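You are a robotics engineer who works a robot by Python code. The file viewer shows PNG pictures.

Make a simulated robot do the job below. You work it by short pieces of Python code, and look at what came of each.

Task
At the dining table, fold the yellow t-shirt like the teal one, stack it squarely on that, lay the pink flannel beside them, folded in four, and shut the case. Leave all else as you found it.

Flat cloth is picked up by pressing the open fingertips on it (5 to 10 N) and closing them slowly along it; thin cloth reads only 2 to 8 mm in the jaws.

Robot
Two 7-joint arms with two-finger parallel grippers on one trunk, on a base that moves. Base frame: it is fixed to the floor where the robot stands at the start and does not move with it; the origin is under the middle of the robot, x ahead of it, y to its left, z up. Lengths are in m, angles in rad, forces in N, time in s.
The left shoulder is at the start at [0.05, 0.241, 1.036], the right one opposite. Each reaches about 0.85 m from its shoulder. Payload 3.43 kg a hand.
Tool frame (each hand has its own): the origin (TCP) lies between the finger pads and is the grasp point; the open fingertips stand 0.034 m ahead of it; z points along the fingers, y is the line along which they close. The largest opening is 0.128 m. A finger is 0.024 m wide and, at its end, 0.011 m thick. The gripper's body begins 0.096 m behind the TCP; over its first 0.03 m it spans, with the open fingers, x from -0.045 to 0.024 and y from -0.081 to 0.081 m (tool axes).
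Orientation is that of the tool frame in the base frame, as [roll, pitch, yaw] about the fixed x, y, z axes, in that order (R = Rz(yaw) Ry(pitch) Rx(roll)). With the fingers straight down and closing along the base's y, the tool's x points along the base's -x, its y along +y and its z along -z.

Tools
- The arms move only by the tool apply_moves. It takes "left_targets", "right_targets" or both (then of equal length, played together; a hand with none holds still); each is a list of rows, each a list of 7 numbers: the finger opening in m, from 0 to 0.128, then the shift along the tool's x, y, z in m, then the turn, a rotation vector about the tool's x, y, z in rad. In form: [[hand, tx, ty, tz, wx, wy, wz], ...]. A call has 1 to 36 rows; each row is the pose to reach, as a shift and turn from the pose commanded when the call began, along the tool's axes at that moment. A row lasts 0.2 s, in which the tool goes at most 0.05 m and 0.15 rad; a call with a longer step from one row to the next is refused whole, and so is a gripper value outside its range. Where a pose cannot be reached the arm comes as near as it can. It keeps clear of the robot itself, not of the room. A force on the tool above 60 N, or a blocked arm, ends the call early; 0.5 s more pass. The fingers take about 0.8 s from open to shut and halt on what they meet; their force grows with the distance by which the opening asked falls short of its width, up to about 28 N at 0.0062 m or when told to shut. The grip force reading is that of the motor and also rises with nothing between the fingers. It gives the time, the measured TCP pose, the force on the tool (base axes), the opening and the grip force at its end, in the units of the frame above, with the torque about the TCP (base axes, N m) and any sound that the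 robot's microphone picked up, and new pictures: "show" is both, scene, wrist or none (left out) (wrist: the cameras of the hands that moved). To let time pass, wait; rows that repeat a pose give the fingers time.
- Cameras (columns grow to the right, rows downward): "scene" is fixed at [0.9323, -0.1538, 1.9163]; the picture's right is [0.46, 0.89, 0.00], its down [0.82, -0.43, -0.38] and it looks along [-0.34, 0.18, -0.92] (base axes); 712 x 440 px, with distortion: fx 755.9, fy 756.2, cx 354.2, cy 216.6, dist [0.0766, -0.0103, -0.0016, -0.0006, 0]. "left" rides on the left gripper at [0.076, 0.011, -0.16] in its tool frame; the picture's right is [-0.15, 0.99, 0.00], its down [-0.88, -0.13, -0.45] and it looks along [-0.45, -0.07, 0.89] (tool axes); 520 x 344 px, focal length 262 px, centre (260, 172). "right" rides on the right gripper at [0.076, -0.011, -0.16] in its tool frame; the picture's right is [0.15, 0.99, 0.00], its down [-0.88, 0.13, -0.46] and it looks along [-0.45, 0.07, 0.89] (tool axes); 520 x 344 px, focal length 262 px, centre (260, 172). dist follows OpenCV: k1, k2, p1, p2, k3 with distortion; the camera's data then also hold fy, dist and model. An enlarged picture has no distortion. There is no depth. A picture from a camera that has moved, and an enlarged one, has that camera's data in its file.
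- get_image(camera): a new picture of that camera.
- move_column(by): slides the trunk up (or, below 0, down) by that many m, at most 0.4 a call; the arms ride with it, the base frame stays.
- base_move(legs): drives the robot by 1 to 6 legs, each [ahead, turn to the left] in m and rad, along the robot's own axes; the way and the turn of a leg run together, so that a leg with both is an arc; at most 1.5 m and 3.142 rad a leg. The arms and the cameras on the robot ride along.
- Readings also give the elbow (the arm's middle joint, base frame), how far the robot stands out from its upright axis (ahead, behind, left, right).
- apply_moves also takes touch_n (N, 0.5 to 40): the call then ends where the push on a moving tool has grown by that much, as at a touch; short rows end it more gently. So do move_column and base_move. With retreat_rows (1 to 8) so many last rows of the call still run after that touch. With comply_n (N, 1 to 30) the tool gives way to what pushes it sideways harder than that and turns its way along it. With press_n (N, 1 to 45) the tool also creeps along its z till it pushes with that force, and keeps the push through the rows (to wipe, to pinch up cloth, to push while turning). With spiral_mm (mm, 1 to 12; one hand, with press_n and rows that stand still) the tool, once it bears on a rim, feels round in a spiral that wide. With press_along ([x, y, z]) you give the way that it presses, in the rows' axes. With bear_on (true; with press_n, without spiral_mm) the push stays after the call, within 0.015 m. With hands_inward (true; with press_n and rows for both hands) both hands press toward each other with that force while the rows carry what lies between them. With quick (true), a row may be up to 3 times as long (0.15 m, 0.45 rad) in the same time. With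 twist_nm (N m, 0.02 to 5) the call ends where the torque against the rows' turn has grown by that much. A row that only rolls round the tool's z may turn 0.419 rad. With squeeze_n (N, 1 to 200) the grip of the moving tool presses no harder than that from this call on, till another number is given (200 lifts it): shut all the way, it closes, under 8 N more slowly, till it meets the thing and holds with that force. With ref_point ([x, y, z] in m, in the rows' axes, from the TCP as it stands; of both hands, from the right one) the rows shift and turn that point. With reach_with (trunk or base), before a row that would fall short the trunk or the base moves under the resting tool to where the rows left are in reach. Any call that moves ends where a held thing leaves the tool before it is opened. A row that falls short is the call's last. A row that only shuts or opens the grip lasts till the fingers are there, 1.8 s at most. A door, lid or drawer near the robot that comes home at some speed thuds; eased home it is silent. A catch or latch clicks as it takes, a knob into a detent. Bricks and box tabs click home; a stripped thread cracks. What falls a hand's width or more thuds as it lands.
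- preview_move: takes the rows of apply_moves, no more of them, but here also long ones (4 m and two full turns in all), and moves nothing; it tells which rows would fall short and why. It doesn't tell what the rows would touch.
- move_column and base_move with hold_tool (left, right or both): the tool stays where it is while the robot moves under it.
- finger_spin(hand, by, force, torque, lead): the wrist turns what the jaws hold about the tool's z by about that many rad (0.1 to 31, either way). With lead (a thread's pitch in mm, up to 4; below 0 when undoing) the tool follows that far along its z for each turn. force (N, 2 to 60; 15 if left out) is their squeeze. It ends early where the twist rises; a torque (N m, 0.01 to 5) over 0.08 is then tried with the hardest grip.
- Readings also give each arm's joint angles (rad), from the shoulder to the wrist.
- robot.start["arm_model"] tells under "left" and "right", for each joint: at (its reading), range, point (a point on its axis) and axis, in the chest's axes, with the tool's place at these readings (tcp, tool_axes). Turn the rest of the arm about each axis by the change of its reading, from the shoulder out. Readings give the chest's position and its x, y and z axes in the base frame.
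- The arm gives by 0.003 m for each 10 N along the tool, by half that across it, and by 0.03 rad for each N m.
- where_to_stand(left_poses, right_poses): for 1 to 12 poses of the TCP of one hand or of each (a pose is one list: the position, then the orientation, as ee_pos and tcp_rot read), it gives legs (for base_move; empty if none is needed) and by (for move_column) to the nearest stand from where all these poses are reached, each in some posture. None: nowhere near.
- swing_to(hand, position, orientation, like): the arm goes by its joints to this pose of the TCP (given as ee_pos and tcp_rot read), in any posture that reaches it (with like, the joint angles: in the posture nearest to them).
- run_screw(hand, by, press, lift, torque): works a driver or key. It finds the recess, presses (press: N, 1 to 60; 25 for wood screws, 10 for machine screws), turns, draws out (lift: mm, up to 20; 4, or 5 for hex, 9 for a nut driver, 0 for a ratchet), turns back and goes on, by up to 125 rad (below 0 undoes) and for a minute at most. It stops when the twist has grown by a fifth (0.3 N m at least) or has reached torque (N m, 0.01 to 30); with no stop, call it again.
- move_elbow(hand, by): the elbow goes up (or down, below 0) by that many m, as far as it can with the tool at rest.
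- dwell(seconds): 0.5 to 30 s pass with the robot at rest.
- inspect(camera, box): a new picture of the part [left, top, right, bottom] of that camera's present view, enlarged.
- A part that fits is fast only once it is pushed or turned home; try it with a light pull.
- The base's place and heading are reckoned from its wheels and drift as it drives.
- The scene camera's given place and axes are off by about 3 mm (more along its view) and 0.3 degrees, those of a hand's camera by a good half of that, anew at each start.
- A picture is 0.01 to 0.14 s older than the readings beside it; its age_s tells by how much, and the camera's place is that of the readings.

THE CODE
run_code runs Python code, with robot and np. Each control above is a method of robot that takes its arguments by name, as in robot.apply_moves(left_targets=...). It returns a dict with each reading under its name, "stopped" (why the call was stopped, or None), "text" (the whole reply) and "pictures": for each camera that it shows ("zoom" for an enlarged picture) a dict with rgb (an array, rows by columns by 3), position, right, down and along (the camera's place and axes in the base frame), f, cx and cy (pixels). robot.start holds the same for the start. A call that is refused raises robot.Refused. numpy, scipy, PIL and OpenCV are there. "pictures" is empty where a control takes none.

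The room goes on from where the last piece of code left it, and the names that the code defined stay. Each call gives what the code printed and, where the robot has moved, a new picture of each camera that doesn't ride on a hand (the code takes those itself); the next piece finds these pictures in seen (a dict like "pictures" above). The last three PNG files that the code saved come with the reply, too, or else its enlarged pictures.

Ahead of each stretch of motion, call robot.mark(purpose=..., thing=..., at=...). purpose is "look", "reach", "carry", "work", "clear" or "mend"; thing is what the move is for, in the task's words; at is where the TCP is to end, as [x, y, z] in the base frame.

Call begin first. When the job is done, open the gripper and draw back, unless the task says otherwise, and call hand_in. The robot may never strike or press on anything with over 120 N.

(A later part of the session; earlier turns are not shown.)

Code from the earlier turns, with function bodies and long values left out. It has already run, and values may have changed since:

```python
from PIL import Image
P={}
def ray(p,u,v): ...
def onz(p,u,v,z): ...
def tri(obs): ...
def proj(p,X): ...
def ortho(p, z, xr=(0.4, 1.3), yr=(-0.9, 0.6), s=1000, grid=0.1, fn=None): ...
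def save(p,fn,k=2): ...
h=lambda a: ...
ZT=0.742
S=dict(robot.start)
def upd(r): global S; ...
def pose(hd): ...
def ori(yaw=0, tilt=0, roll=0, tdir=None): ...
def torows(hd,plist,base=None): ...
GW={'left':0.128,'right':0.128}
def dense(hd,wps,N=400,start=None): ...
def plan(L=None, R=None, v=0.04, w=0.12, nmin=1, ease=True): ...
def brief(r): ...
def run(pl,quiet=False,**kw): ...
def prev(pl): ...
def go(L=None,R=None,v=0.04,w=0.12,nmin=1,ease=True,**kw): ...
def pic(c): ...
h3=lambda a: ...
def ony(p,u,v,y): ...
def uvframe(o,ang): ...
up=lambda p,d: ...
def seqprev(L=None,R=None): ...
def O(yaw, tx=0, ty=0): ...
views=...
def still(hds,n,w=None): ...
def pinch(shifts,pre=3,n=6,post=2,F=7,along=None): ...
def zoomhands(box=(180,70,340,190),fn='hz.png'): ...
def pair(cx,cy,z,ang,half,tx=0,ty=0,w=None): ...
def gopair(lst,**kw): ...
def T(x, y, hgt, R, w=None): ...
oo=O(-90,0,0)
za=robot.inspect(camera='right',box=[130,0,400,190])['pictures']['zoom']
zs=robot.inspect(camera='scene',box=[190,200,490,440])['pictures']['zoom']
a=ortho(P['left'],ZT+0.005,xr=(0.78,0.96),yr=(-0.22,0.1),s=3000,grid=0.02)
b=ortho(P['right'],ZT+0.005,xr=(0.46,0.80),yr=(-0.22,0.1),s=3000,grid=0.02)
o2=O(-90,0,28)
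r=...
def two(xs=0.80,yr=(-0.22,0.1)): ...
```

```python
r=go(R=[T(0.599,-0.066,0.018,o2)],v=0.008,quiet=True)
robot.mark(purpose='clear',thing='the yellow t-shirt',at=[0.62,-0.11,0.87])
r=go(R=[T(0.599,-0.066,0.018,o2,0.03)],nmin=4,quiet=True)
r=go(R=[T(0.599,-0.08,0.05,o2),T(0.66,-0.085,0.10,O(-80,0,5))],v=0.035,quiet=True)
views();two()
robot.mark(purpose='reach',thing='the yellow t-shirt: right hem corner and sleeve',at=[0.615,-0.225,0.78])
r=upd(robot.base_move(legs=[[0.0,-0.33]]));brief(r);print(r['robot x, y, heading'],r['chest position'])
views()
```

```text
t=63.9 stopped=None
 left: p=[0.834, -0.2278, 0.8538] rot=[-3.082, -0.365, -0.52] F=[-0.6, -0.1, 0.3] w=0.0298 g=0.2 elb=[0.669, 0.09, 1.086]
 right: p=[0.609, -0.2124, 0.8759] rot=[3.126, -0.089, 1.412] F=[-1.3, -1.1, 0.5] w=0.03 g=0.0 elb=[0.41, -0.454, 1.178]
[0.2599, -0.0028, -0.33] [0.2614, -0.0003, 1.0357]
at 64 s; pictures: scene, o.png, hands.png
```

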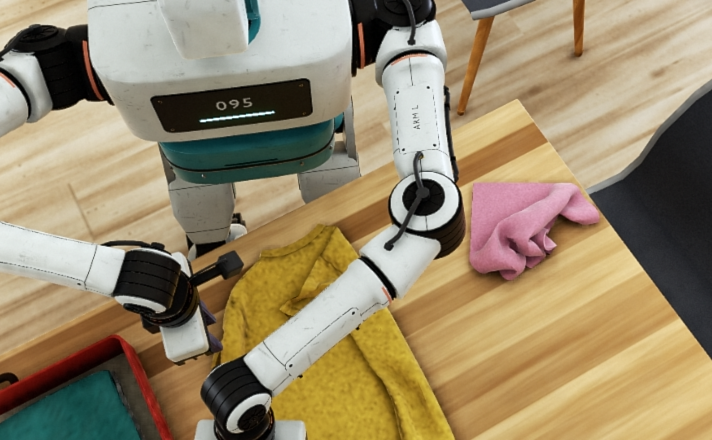

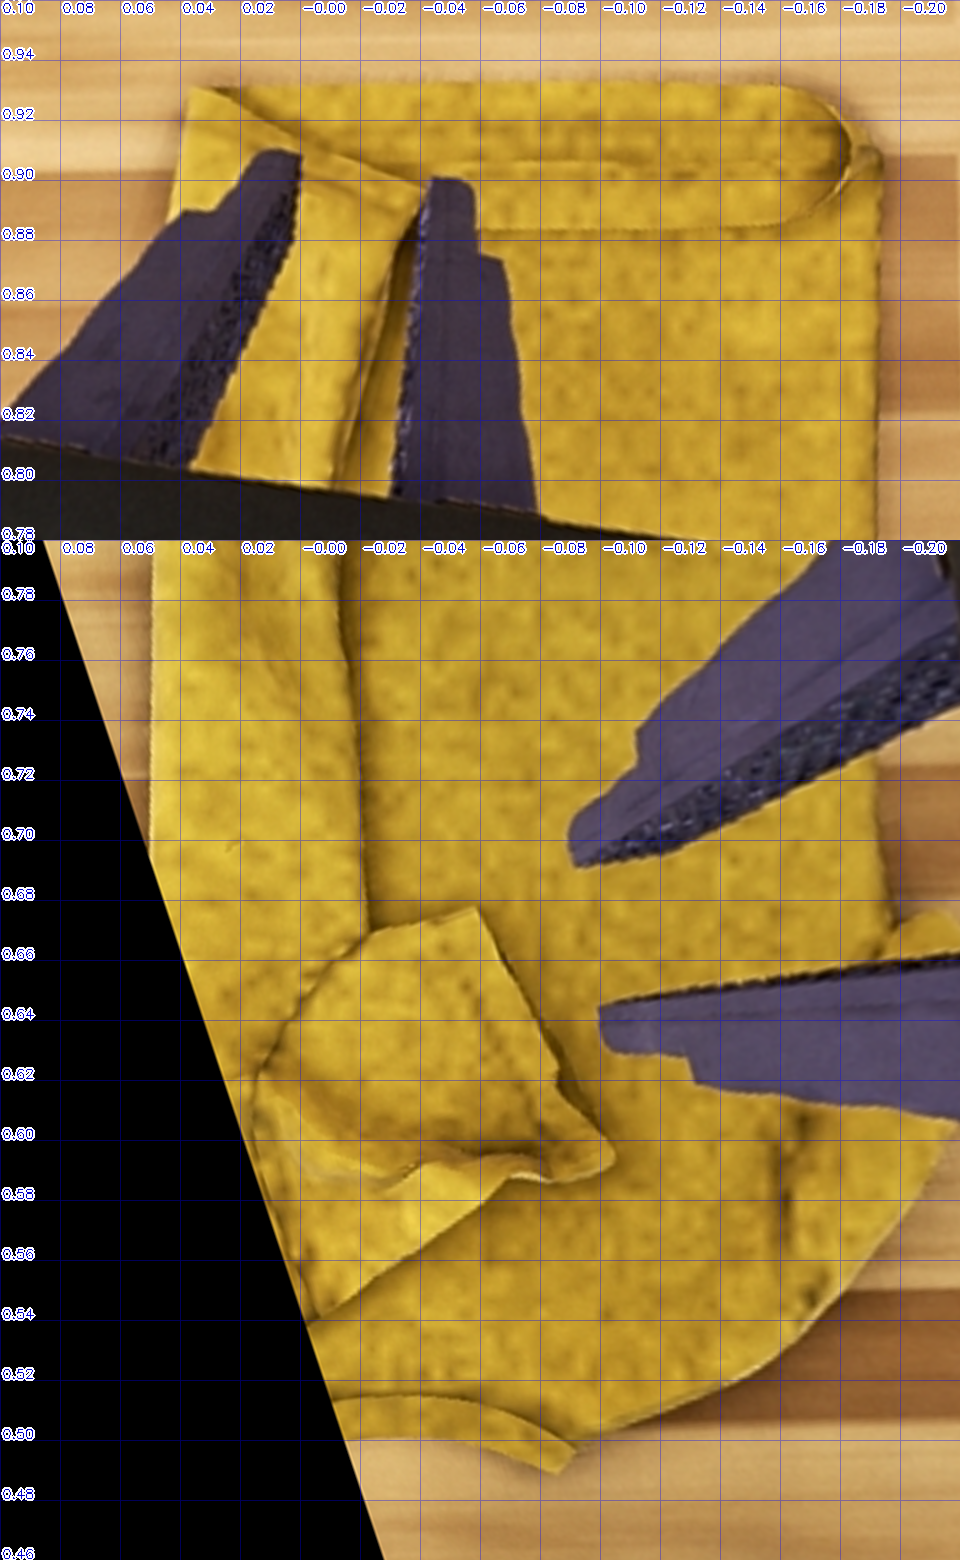

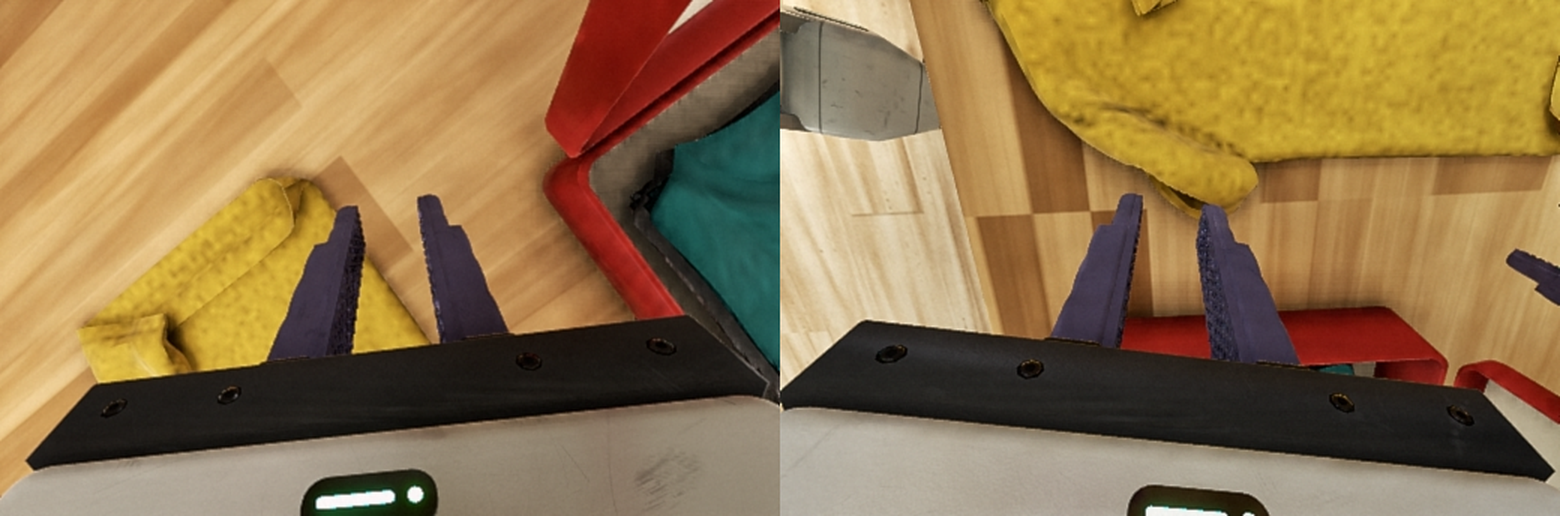

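```python
two(yr=(-0.27,0.08))
za=robot.inspect(camera='right',box=[170,50,340,170])['pictures']['zoom'];save(za,'z0.png',2)
```

```text
at 64 s; pictures: o.png, z0.png
```

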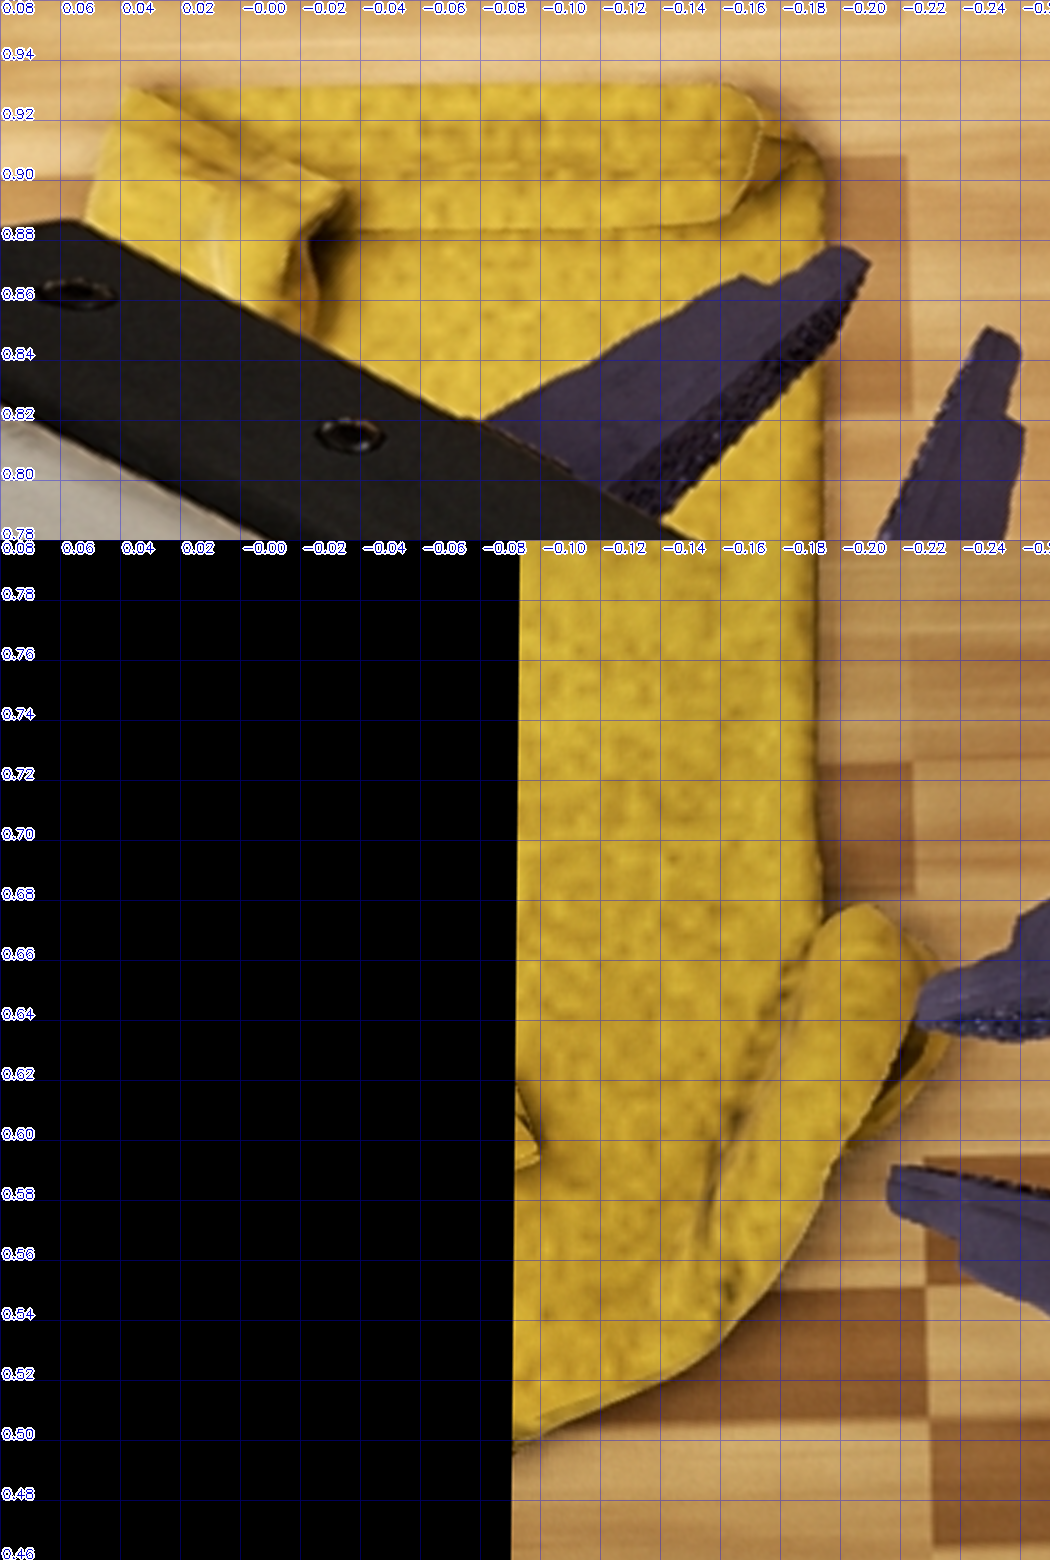

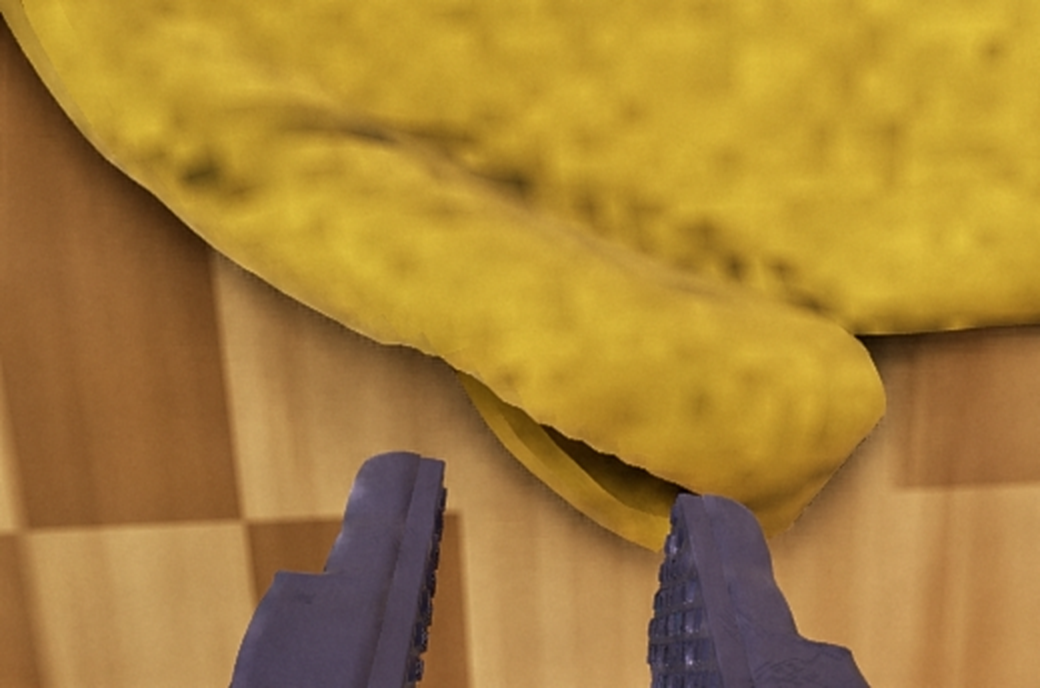

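```python
ohL=O(180,18);osR=O(-135)
pl=plan(L=[T(0.899,-0.176,0.04,ohL,0.028)],R=[T(0.6215,-0.2295,0.035,osR,0.024)],v=0.035)
r=prev(pl)
if 'every row' in r['text']:
    r=run(pl)
    za=robot.inspect(camera='right',box=[190,60,330,170])['pictures']['zoom'];save(za,'z0.png',2)
    pic('left')
    a=ortho(P['left'],ZT+0.003,xr=(0.82,0.96),yr=(-0.24,-0.10),s=4500,grid=0.02)
    b=ortho(za,ZT+0.003,xr=(0.56,0.70),yr=(-0.28,-0.14),s=4500,grid=0.02)
    Image.fromarray(np.hstack([a,b])).save('o2.png')
```

```text
7 rows: every row is in reach
t=65.7 stopped=None
 left: p=[0.889, -0.1755, 0.8138] rot=[3.138, -0.312, 0.0] F=[-0.2, -1.1, 1.2] w=0.0298 g=0.1 elb=[0.671, 0.088, 1.059]
 right: p=[0.6218, -0.2296, 0.8104] rot=[-3.141, 0.002, 0.784] F=[-0.6, 0.3, 1.5] w=0.024 g=0.0 elb=[0.438, -0.431, 1.172]
  > left joints allow a turn about the tool's z of: [4.189, -1.745]
  > right joints allow a turn about the tool's z of: [3.142, -3.142]
at 66 s; pictures: scene, z0.png, o2.png
```

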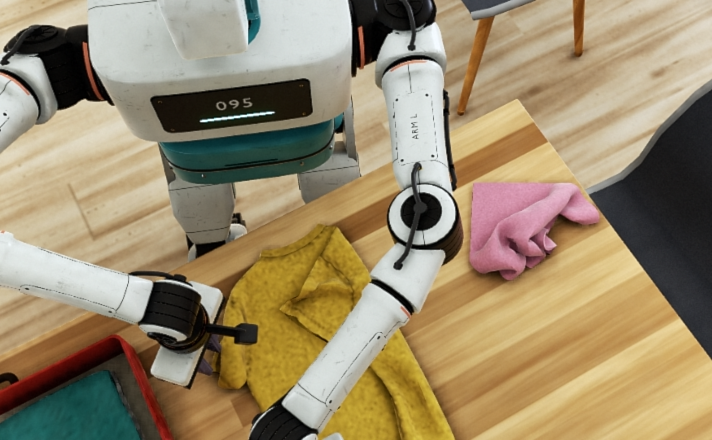

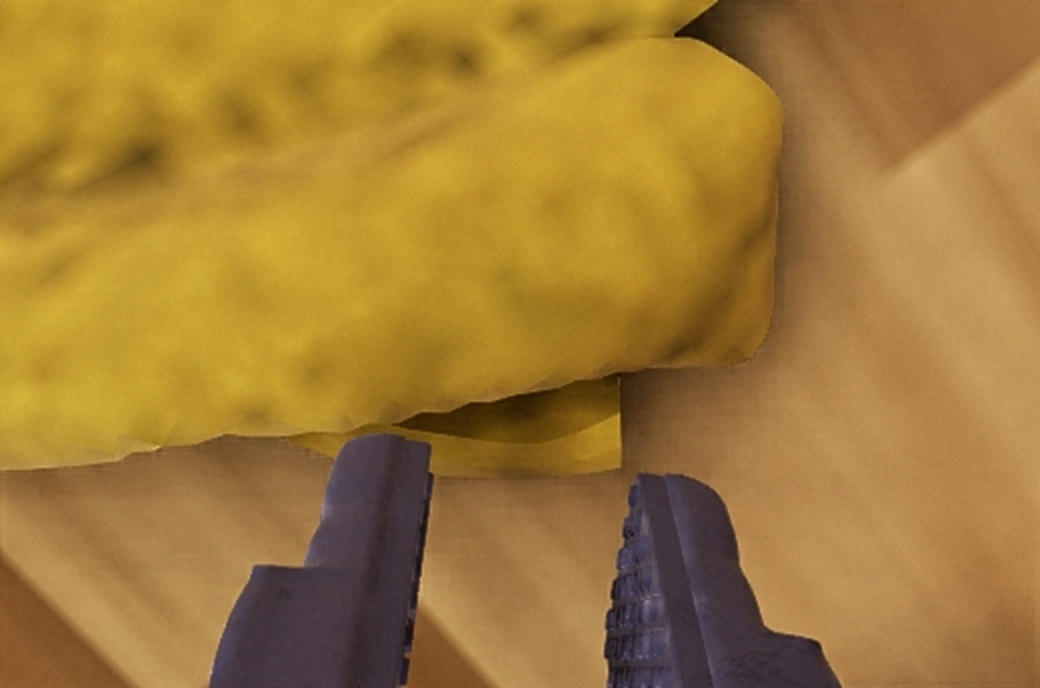

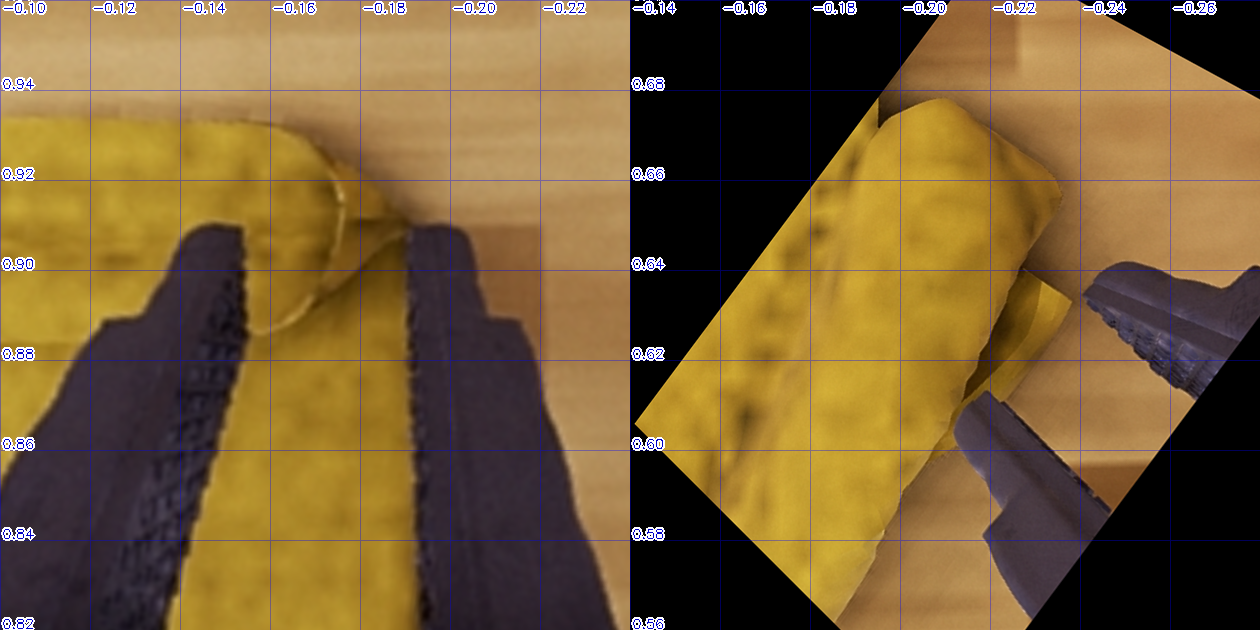

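```python
r=go(L=[T(0.899,-0.176,0.0065,ohL)],R=[T(0.6198,-0.2275,0.0035,osR)],v=0.015,quiet=True)
GW['left']=0.0298
r=pinch({'left':[0,0.012,0],'right':[0,0,0]},pre=5,n=5,post=3,F=8)
zoomhands()
if S['right_width']>0.0012:
    robot.mark(purpose='work',thing='the yellow t-shirt: draw the right sleeve out',at=[0.608,-0.265,0.79])
    r=go(R=[T(0.616,-0.24,0.012,O(-125)),T(0.607,-0.268,0.016,O(-105))],v=0.012)
    za=robot.inspect(camera='right',box=[130,0,400,190])['pictures']['zoom'];save(za,'z0.png',2)
```

```text
t=69.9 stopped=None
 left: p=[0.8896, -0.1662, 0.7786] rot=[-3.14, -0.323, 0.0] F=[-0.6, -2.7, 8.7] w=0.0 g=0.4 elb=[0.676, 0.096, 1.043]
 right: p=[0.6193, -0.2269, 0.7768] rot=[-3.142, -0.007, 0.784] F=[-0.2, -0.1, 6.4] w=0.0044 g=7.4 elb=[0.448, -0.43, 1.156]
  > left joints allow a turn about the tool's z of: [4.189, -1.745]
  > right joints allow a turn about the tool's z of: [2.967, -3.142]
t=71.5 stopped=None
 left: p=[0.8897, -0.1661, 0.7786] rot=[-3.14, -0.321, 0.002] F=[-0.8, -2.9, 8.4] w=0.0 g=1.4 elb=[0.676, 0.096, 1.043]
 right: p=[0.6072, -0.2684, 0.7902] rot=[-3.142, 0.007, 1.313] F=[1.0, 1.4, 0.5] w=0.004 g=6.6 elb=[0.418, -0.465, 1.148]
  > right joints allow a turn about the tool's z of: [3.665, -2.618]
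at 71 s; pictures: scene, hz.png, z0.png
```

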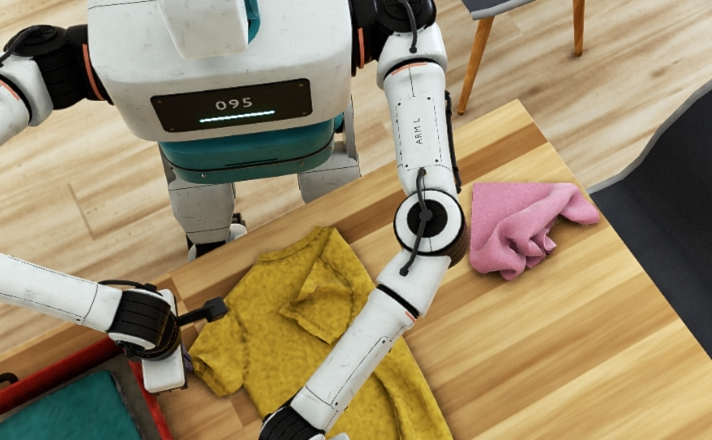

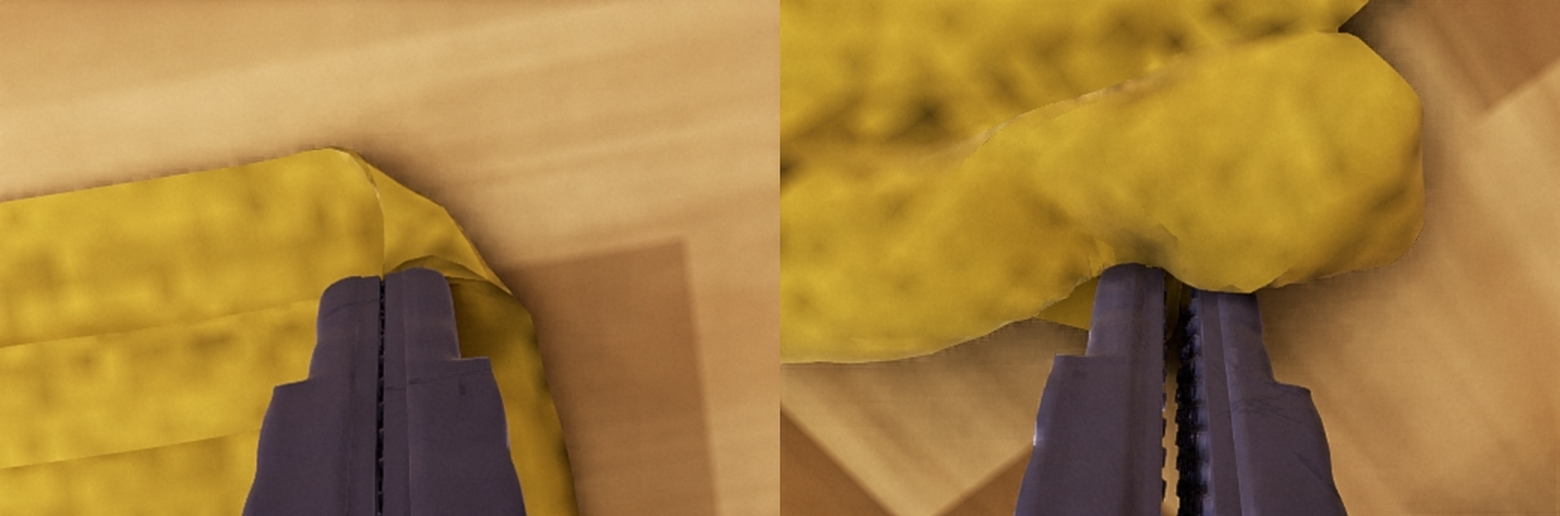

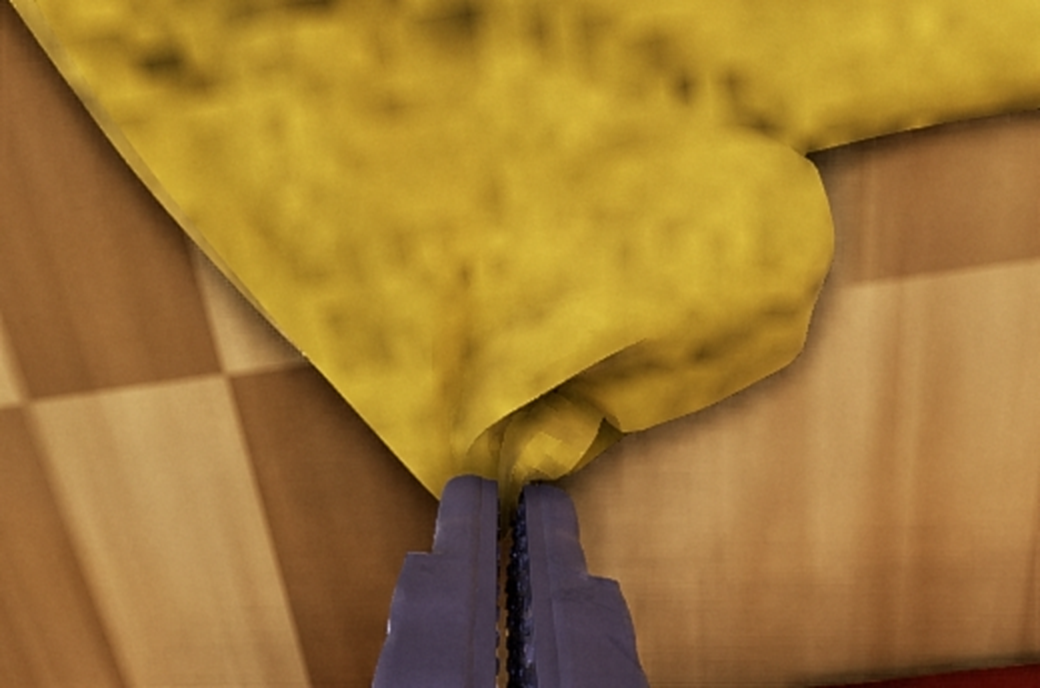

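```python
robot.mark(purpose='mend',thing='the yellow t-shirt: pinch the right hem corner anew',at=[0.885,-0.17,0.778])
ohL=O(180,14)
pl=plan(L=[T(0.899,-0.166,0.018,O(180,17),0.0),T(0.893,-0.170,0.025,ohL,0.036)],v=0.015,nmin=6)
r=prev(pl)
if 'every row' in r['text']:
    r=run(pl);views()
    zs=robot.inspect(camera='scene',box=[170,200,490,440])['pictures']['zoom']
    ortho(zs,ZT+0.004,xr=(0.44,0.92),yr=(-0.3,0.1),s=2200,grid=0.05,fn='o.png')
    ortho(P['left'],ZT+0.003,xr=(0.8,0.96),yr=(-0.24,0.08),s=3500,grid=0.02,fn='o2.png')
```

```text
6 rows: every row is in reach
t=73.1 stopped=None
 left: p=[0.8847, -0.1683, 0.7956] rot=[-3.136, -0.246, -0.002] F=[0.6, -0.5, 0.8] w=0.0362 g=0.0 elb=[0.672, 0.087, 1.048]
 right: p=[0.6077, -0.2684, 0.79] rot=[-3.14, 0.007, 1.311] F=[0.6, 0.8, 0.3] w=0.004 g=6.9 elb=[0.418, -0.465, 1.148]
  > left joints allow a turn about the tool's z of: [4.014, -1.92]
at 73 s; pictures: scene, hands.png, o.png, o2.png
```

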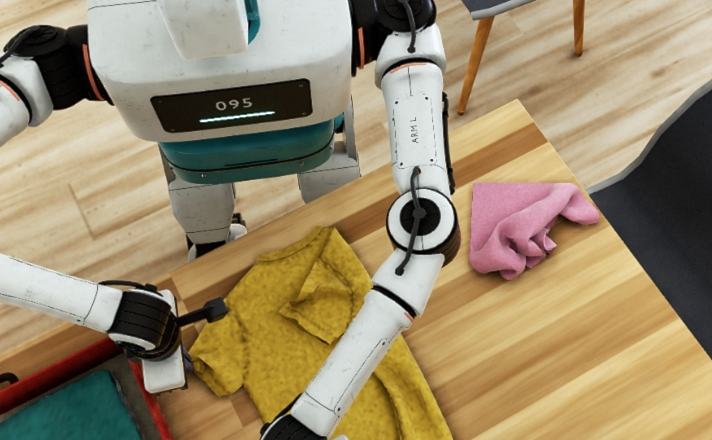

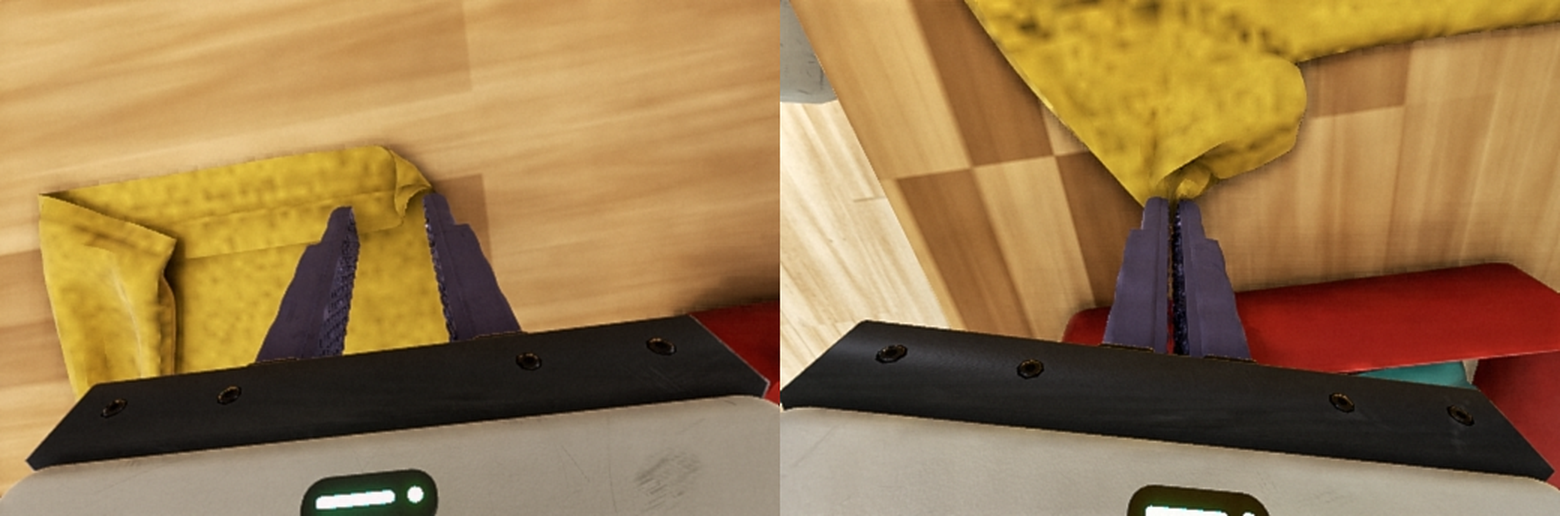

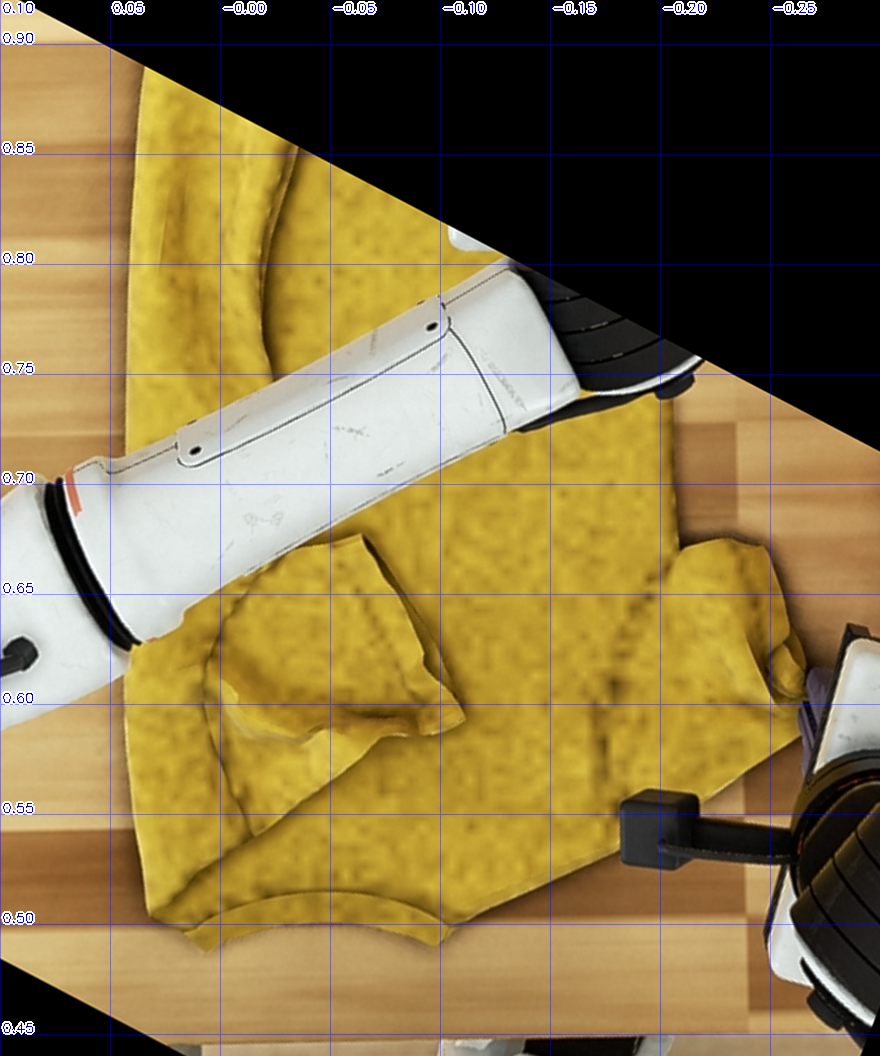

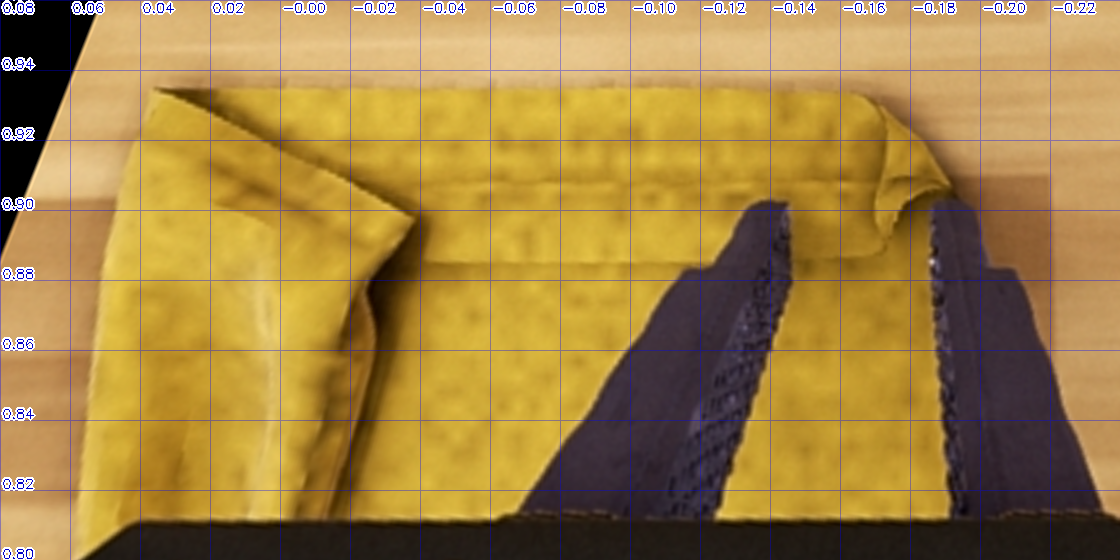

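```python
r=go(L=[T(0.893,-0.1685,0.0055,ohL)],v=0.012,quiet=True)
r=pinch({'left':[0,0.008,0]},pre=5,n=6,post=3,F=9)
zoomhands()
```

```text
t=76.7 stopped=None
 left: p=[0.887, -0.1623, 0.7777] rot=[3.135, -0.241, -0.002] F=[-0.9, -3.6, 9.1] w=0.0062 g=6.9 elb=[0.675, 0.094, 1.039]
 right: p=[0.6073, -0.2684, 0.7902] rot=[3.142, 0.007, 1.311] F=[0.2, 0.4, 0.7] w=0.004 g=5.6 elb=[0.418, -0.465, 1.148]
  > left joints allow a turn about the tool's z of: [4.014, -1.92]
at 77 s; pictures: scene, hz.png
```

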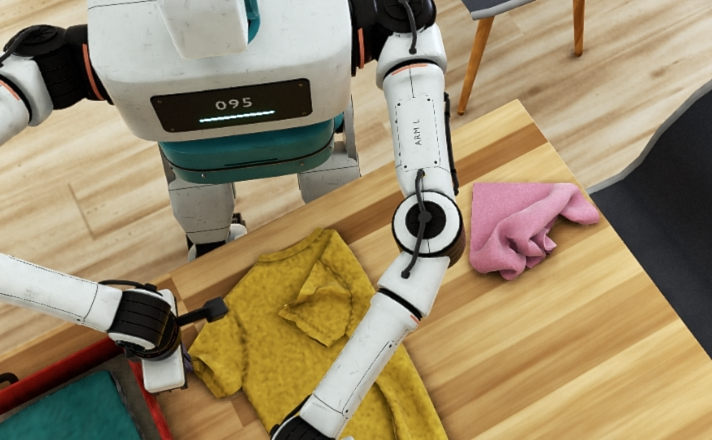

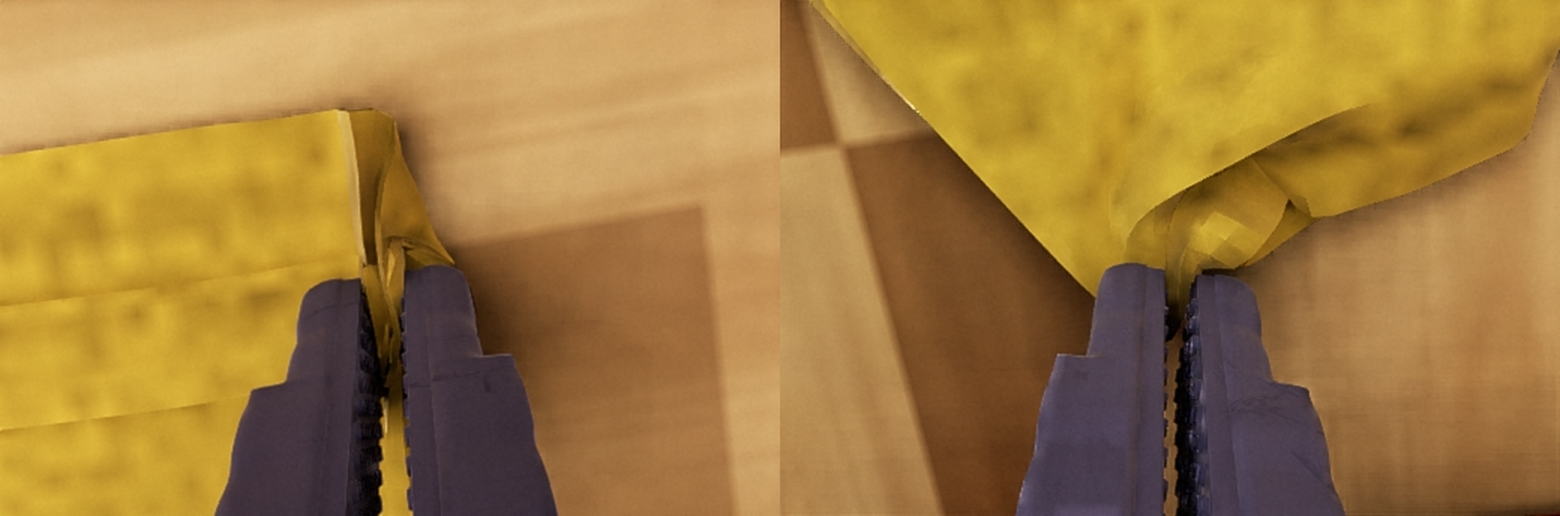

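```python
views()
zs=robot.inspect(camera='scene',box=[170,200,490,440])['pictures']['zoom']
ortho(zs,ZT+0.004,xr=(0.44,0.92),yr=(-0.3,0.1),s=2200,grid=0.05,fn='o.png')
two(yr=(-0.29,0.06))
a=ortho(P['left'],ZT+0.003,xr=(0.8,0.96),yr=(-0.29,0.06),s=3000,grid=0.02)
b=ortho(P['right'],ZT+0.003,xr=(0.46,0.80),yr=(-0.29,0.06),s=3000,grid=0.02)
Image.fromarray(np.vstack([a,b])).save('o2.png')
ortho(zs,ZT+0.004,xr=(0.44,0.92),yr=(-0.3,0.1),s=2200,grid=0.05,fn='o.png')
```

```text
at 77 s; pictures: hands.png, o2.png, o.png
```

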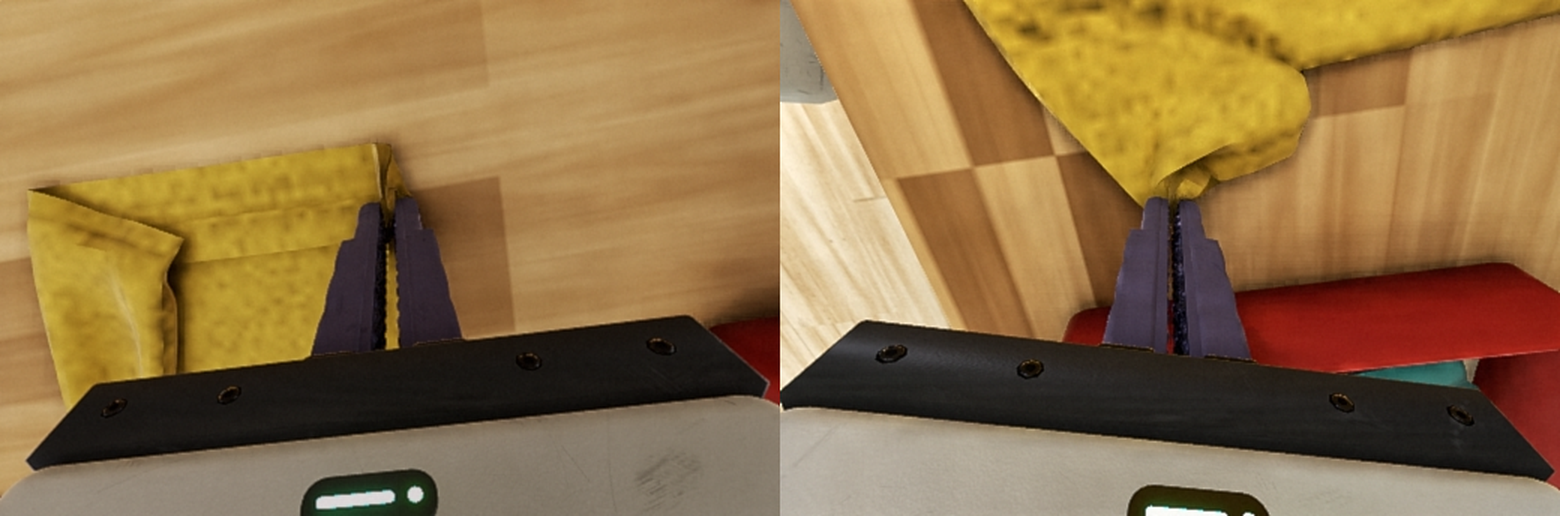

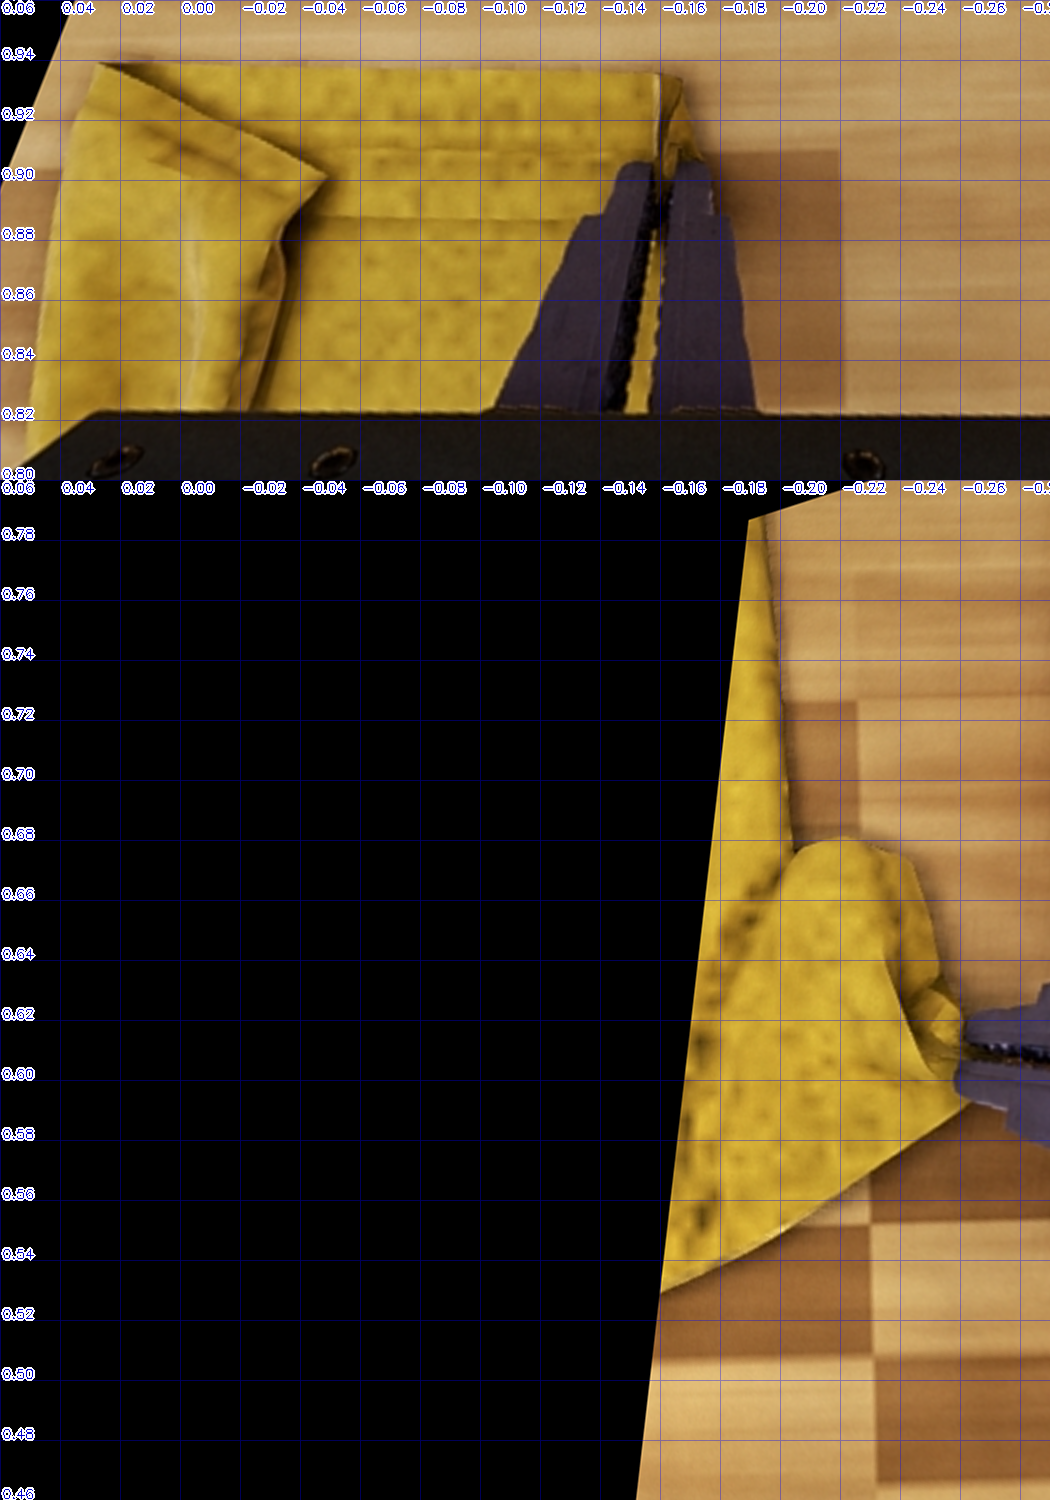

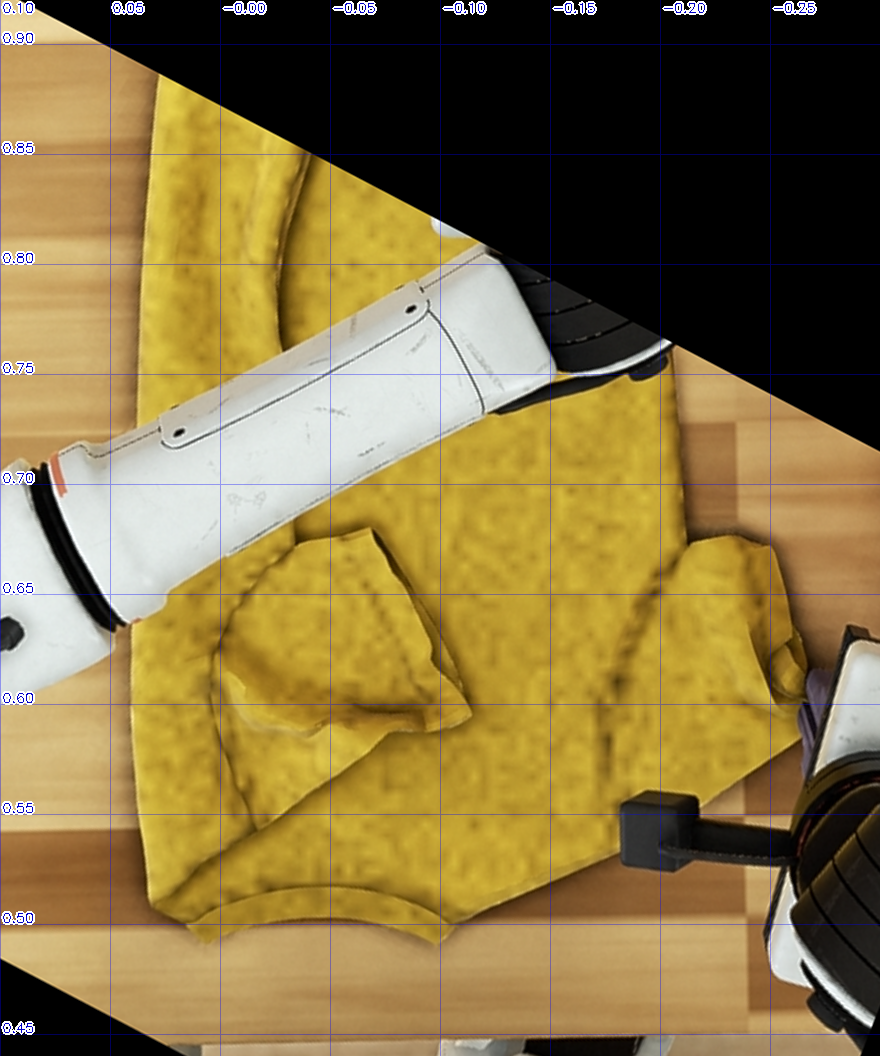

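```python
robot.mark(purpose='work',thing='the yellow t-shirt: fold the right side in',at=[0.607,-0.02,0.80])
L=[T(0.895,-0.150,0.022,O(180,14,-4)),T(0.895,-0.133,0.034,O(180,14,-12)),T(0.895,-0.115,0.030,O(180,14,-20)),T(0.895,-0.099,0.020,O(180,14,-28))]
R=[T(0.607,-0.215,0.075,O(-102)),T(0.607,-0.141,0.118,O(-98,0,-3)),T(0.607,-0.075,0.084,O(-94,0,-8)),T(0.607,-0.024,0.028,O(-90,0,-12))]
pl=plan(L=L,R=R,v=0.024)
r=prev(pl)
def sview(fn='o3.png',xr=(0.44,0.92),yr=(-0.25,0.15),z=ZT+0.006,box=(170,200,490,440),s=2200):
    zs=robot.inspect(camera='scene',box=list(box))['pictures']['zoom']
    ortho(zs,z,xr=xr,yr=yr,s=s,grid=0.05,fn=fn);return zs
if 'every row' in r['text']:
    r=run(pl);views();two(yr=(-0.2,0.1));sview()
```

```text
15 rows: every row is in reach
t=80.9 stopped=None
 left: p=[0.887, -0.0818, 0.7867] rot=[2.648, -0.227, 0.061] F=[0.2, -0.3, 0.8] w=0.0044 g=28.4 elb=[0.688, 0.288, 1.02]
 right: p=[0.6071, -0.0173, 0.8032] rot=[3.14, 0.208, 1.567] F=[-1.3, -0.9, 1.1] w=0.004 g=5.9 elb=[0.537, -0.257, 1.082]
  > left joints allow a turn about the tool's z of: [4.014, -1.745]
  > right joints allow a turn about the tool's z of: [3.142, -2.793]
at 81 s; pictures: scene, hands.png, o.png, o3.png
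```

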